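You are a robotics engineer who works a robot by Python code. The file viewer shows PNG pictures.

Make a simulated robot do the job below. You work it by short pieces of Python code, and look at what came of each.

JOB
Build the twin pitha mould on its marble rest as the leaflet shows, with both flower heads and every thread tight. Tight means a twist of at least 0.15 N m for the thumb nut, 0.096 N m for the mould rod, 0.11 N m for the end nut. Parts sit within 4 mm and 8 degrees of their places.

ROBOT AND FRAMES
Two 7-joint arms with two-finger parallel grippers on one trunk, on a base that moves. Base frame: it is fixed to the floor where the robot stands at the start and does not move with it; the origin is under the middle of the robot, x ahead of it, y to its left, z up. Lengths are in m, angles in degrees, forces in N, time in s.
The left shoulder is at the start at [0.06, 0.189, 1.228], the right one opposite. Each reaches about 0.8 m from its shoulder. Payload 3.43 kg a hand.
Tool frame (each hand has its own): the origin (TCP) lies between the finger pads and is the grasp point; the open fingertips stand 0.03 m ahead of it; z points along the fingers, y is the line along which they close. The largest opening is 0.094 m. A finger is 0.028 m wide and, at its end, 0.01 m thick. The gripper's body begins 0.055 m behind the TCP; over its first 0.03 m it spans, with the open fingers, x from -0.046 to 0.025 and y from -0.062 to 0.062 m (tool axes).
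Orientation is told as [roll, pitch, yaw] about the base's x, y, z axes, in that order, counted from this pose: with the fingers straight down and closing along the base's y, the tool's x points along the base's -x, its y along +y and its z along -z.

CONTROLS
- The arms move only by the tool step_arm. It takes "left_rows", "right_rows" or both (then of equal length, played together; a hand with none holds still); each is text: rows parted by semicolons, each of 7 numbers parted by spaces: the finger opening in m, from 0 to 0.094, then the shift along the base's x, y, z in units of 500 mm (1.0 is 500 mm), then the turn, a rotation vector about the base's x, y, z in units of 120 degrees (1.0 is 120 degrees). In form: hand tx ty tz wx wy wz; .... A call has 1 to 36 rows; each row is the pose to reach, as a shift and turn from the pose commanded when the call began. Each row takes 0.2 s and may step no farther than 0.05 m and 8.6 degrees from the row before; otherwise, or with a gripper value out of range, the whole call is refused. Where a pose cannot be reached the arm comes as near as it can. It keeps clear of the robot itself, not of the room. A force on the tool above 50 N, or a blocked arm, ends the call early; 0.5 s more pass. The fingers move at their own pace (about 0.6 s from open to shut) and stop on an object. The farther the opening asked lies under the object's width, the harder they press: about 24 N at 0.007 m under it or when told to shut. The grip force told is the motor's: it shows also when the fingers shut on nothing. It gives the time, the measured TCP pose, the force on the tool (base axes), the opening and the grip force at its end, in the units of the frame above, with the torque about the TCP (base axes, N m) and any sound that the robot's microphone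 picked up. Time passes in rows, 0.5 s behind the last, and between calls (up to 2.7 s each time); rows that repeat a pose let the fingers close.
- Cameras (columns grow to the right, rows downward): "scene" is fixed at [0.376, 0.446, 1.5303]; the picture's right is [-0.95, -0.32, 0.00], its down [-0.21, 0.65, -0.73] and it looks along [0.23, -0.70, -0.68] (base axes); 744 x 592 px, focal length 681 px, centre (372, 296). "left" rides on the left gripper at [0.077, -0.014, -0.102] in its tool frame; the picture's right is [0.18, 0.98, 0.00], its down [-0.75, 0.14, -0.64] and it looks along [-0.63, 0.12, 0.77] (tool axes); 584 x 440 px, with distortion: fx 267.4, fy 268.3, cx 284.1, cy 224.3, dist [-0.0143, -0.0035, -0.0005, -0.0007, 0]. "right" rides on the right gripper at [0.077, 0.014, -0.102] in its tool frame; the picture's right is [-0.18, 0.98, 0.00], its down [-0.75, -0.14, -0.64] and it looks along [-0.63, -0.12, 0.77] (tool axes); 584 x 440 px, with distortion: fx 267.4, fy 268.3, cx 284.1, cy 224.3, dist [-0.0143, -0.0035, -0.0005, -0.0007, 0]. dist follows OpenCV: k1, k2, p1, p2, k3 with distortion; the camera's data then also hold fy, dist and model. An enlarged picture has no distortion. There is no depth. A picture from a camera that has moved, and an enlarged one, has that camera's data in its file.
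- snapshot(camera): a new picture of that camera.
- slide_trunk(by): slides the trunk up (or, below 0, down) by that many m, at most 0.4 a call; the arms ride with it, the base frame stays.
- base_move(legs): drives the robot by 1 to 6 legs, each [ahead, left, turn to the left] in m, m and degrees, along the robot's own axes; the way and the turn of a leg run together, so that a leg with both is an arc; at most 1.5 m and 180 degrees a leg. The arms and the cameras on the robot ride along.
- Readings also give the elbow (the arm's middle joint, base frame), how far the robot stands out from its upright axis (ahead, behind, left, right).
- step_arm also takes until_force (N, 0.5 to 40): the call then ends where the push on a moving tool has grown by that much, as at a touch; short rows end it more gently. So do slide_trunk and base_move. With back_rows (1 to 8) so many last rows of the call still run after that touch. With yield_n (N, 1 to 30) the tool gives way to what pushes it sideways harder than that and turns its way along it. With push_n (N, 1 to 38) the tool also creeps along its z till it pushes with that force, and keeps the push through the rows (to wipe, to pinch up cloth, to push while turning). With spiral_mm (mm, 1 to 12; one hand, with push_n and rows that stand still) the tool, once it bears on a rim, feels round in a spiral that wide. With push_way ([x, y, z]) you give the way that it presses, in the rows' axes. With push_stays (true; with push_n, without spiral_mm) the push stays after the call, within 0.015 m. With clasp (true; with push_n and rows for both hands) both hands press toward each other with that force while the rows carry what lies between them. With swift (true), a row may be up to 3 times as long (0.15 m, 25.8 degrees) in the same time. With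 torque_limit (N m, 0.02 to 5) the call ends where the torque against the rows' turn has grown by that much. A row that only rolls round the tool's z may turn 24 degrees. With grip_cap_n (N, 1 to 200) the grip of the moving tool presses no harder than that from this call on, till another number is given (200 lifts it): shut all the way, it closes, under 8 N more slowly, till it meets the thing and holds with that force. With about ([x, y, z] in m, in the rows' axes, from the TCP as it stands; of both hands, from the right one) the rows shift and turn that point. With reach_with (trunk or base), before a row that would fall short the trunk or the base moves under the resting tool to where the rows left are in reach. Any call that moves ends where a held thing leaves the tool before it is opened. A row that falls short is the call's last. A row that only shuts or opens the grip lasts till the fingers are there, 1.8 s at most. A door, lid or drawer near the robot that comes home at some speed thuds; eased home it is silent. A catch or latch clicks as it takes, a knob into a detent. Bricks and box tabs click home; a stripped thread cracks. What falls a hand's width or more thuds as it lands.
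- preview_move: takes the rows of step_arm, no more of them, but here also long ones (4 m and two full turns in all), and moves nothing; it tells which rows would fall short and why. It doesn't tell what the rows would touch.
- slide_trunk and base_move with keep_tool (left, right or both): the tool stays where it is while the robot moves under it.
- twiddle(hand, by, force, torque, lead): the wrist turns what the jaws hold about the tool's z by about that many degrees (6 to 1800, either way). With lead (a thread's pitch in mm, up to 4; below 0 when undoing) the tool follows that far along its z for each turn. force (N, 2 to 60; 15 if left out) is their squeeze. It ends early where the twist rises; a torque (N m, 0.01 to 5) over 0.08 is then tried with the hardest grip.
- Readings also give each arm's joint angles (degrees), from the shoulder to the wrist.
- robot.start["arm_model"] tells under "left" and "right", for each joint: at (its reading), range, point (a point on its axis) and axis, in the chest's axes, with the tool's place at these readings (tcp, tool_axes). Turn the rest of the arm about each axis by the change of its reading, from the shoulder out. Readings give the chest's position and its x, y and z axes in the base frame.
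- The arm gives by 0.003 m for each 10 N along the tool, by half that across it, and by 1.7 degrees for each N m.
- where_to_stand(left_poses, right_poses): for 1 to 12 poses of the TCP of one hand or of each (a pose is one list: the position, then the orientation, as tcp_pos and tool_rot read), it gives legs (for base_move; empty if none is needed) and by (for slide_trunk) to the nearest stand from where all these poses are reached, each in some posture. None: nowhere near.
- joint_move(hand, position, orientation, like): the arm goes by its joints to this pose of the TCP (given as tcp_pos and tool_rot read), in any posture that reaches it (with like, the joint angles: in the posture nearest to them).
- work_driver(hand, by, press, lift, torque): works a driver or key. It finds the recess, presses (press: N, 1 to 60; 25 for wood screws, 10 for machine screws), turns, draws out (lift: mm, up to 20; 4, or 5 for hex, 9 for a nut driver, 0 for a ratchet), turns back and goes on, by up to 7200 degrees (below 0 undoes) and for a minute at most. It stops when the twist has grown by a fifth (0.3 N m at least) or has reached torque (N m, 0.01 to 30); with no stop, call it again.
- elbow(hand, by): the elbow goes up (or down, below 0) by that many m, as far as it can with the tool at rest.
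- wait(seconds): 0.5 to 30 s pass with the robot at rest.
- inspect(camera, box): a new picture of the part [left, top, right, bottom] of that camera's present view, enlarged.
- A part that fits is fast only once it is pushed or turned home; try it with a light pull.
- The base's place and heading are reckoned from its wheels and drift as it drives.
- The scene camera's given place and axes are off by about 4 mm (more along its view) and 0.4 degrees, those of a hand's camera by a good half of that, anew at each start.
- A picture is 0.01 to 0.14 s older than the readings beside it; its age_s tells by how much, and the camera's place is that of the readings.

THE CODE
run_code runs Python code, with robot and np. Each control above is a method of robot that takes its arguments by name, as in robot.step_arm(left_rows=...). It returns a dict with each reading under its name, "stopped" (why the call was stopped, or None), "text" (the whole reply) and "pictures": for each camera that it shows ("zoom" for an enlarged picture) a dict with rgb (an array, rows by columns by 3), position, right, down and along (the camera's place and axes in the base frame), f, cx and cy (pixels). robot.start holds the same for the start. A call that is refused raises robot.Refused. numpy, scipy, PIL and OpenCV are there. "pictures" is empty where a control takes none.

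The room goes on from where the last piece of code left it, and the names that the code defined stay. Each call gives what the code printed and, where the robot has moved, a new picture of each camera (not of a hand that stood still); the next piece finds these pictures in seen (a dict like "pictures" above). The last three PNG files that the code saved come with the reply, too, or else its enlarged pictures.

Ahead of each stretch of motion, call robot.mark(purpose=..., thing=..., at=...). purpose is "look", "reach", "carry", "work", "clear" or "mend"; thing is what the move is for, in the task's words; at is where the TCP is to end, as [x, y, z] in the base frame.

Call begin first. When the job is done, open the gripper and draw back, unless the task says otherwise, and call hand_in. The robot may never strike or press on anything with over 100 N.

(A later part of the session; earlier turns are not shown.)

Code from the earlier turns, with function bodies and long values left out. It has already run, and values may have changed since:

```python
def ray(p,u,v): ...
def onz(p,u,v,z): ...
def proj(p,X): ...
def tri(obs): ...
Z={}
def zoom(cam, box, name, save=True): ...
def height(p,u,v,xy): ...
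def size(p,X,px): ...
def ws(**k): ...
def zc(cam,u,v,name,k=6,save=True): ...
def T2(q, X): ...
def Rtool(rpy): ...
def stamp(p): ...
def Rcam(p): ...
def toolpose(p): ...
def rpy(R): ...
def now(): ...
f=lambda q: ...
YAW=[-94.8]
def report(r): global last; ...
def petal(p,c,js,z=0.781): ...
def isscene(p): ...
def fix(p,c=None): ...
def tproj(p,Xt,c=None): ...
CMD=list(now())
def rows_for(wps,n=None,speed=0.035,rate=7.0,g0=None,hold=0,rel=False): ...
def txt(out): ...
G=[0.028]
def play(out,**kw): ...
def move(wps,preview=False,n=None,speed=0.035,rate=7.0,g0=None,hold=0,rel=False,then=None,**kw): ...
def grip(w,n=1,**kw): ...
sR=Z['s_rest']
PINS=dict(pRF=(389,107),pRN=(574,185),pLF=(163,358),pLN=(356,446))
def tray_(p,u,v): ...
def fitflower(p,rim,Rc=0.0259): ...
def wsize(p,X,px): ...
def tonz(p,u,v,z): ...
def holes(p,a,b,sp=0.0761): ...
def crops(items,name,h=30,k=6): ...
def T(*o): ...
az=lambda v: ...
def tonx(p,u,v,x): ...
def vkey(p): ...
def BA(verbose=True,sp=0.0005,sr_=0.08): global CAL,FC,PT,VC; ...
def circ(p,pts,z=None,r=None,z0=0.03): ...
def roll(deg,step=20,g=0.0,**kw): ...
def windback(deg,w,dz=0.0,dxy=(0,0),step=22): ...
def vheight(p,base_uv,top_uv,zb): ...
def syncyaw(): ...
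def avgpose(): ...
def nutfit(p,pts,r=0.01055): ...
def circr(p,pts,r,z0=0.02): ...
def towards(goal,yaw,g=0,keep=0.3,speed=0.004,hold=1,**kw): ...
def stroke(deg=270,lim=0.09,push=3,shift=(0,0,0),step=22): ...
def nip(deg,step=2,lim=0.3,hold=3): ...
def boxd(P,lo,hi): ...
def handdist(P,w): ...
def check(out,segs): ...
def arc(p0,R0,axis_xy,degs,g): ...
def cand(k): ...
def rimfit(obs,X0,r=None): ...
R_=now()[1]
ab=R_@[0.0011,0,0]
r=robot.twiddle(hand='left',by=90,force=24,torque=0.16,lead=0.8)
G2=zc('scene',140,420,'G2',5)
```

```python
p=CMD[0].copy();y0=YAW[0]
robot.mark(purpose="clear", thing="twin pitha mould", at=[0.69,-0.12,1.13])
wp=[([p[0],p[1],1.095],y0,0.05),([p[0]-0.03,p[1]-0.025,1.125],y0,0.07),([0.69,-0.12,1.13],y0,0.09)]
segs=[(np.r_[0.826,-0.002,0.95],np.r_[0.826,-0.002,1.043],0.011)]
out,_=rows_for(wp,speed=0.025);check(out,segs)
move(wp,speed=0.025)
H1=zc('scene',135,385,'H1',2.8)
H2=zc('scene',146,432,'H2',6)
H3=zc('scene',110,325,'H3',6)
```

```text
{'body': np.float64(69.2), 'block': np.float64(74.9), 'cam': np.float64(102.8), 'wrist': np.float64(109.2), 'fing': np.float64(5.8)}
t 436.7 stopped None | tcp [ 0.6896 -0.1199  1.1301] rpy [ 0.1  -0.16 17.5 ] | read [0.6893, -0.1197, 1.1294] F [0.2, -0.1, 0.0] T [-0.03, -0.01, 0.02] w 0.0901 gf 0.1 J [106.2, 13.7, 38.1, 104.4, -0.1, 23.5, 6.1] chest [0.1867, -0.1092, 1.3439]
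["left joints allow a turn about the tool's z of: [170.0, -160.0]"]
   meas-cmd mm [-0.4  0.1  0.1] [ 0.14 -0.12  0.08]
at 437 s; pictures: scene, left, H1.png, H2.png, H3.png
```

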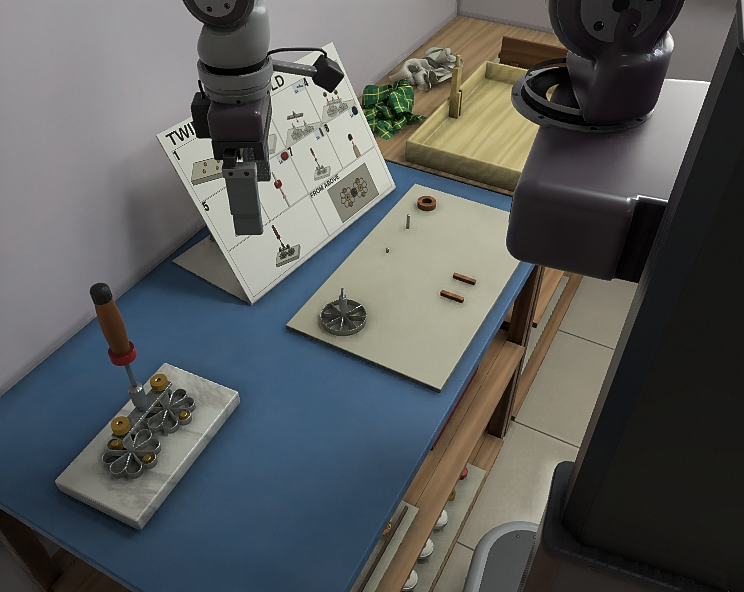

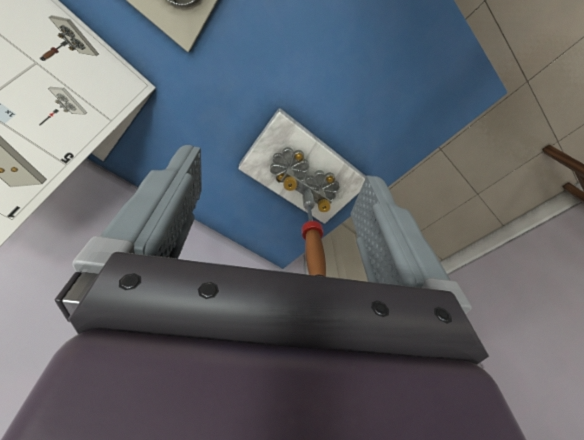

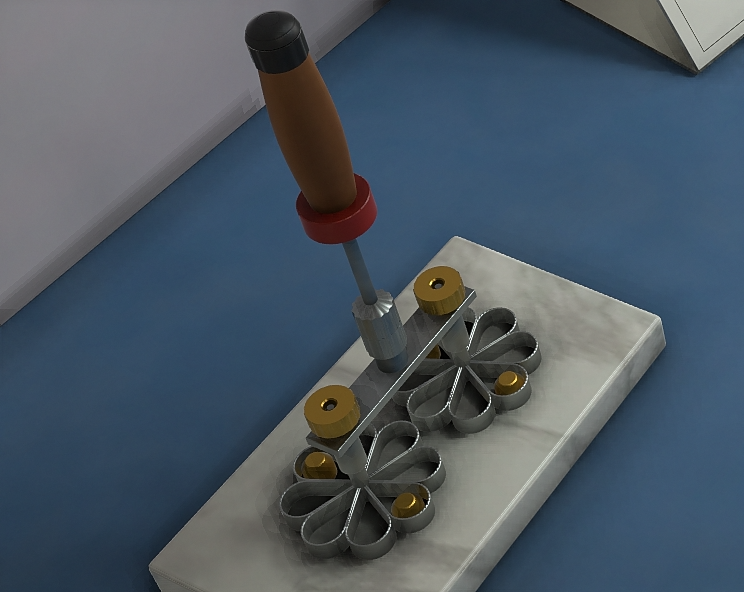

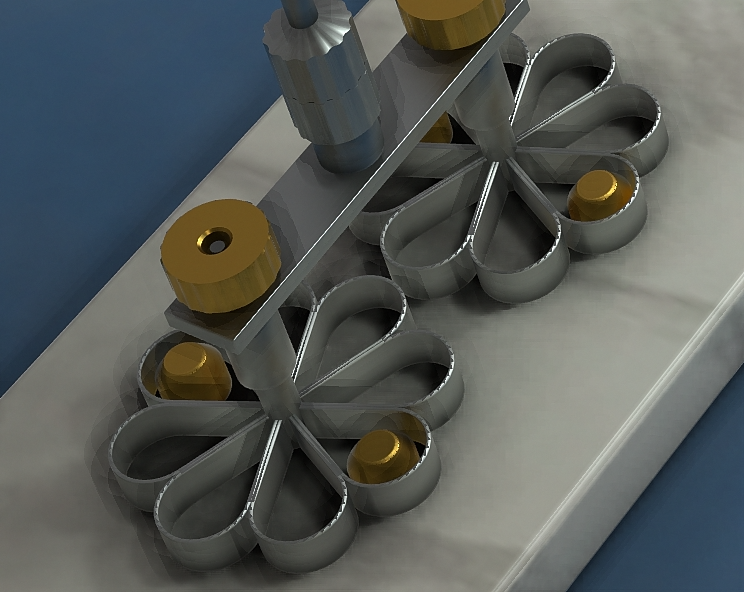

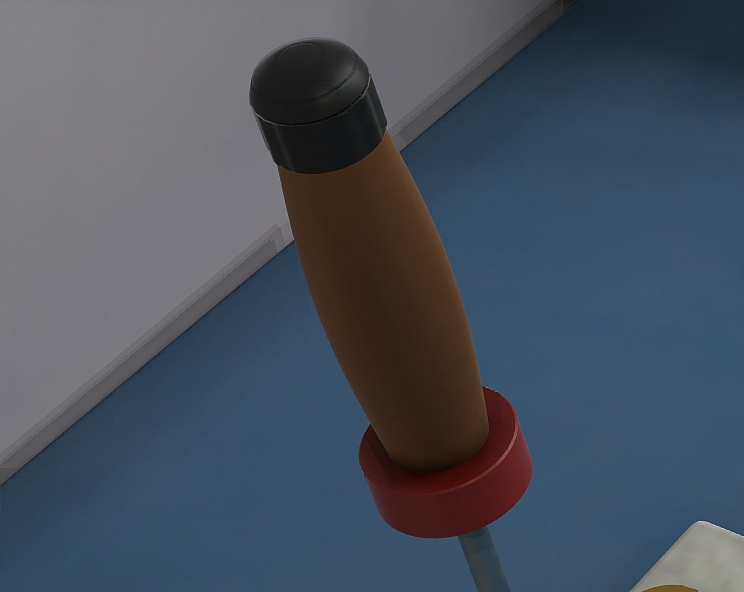

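```python
f2=fix(H2);zp=0.7952
pins={k:onz(fix(sR),*uv,zp) for k,uv in PINS.items()}
print('pin shift mm',(onz(f2,375,446,zp)-pins['pLN'])*1e3,(onz(f2,595,185,zp)-pins['pRN'])*1e3)
cl=(pins['pLF']+pins['pLN'])/2;cr_=(pins['pRF']+pins['pRN'])/2
nL=onz(fix(G2),268,314,0.8545);nR=onz(fix(G2),460,97,0.8545)
print('left stem off',(nL-cl)[:2]*1e3,'right stem off',(nR-cr_)[:2]*1e3,'turn',az(nL-nR)-az(cl-cr_))
J6=zc('left',312,215,'J6',3)
w2=zc('scene',360,305,'w2',6,False)
print('wheel pic diff',np.abs(w2['rgb'][250:520,120:420].astype(int)-Z['s_wheel']['rgb'][250:520,120:420]).mean())
print('end nut rim',height(fix(H3),311,88,(cl+cr_)[:2]/2),(cl+cr_)/2)
```

```text
pin shift mm [1.0024 0.2813 0.    ] [ 0.6279  0.1761 -0.    ]
left stem off [-1.7306  2.08  ] right stem off [-0.2321  2.261 ] turn 1.0973224346474524
wheel pic diff 2.4759588477366257
end nut rim [ 0.827  -0.0042  1.04  ] [ 0.8272 -0.0039  0.7952]
at 437 s; pictures: J6.png
```

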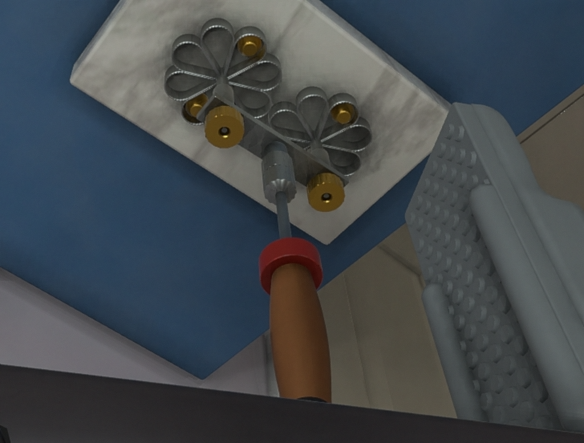

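Request:
hand_in()

```text
Handed in.
```

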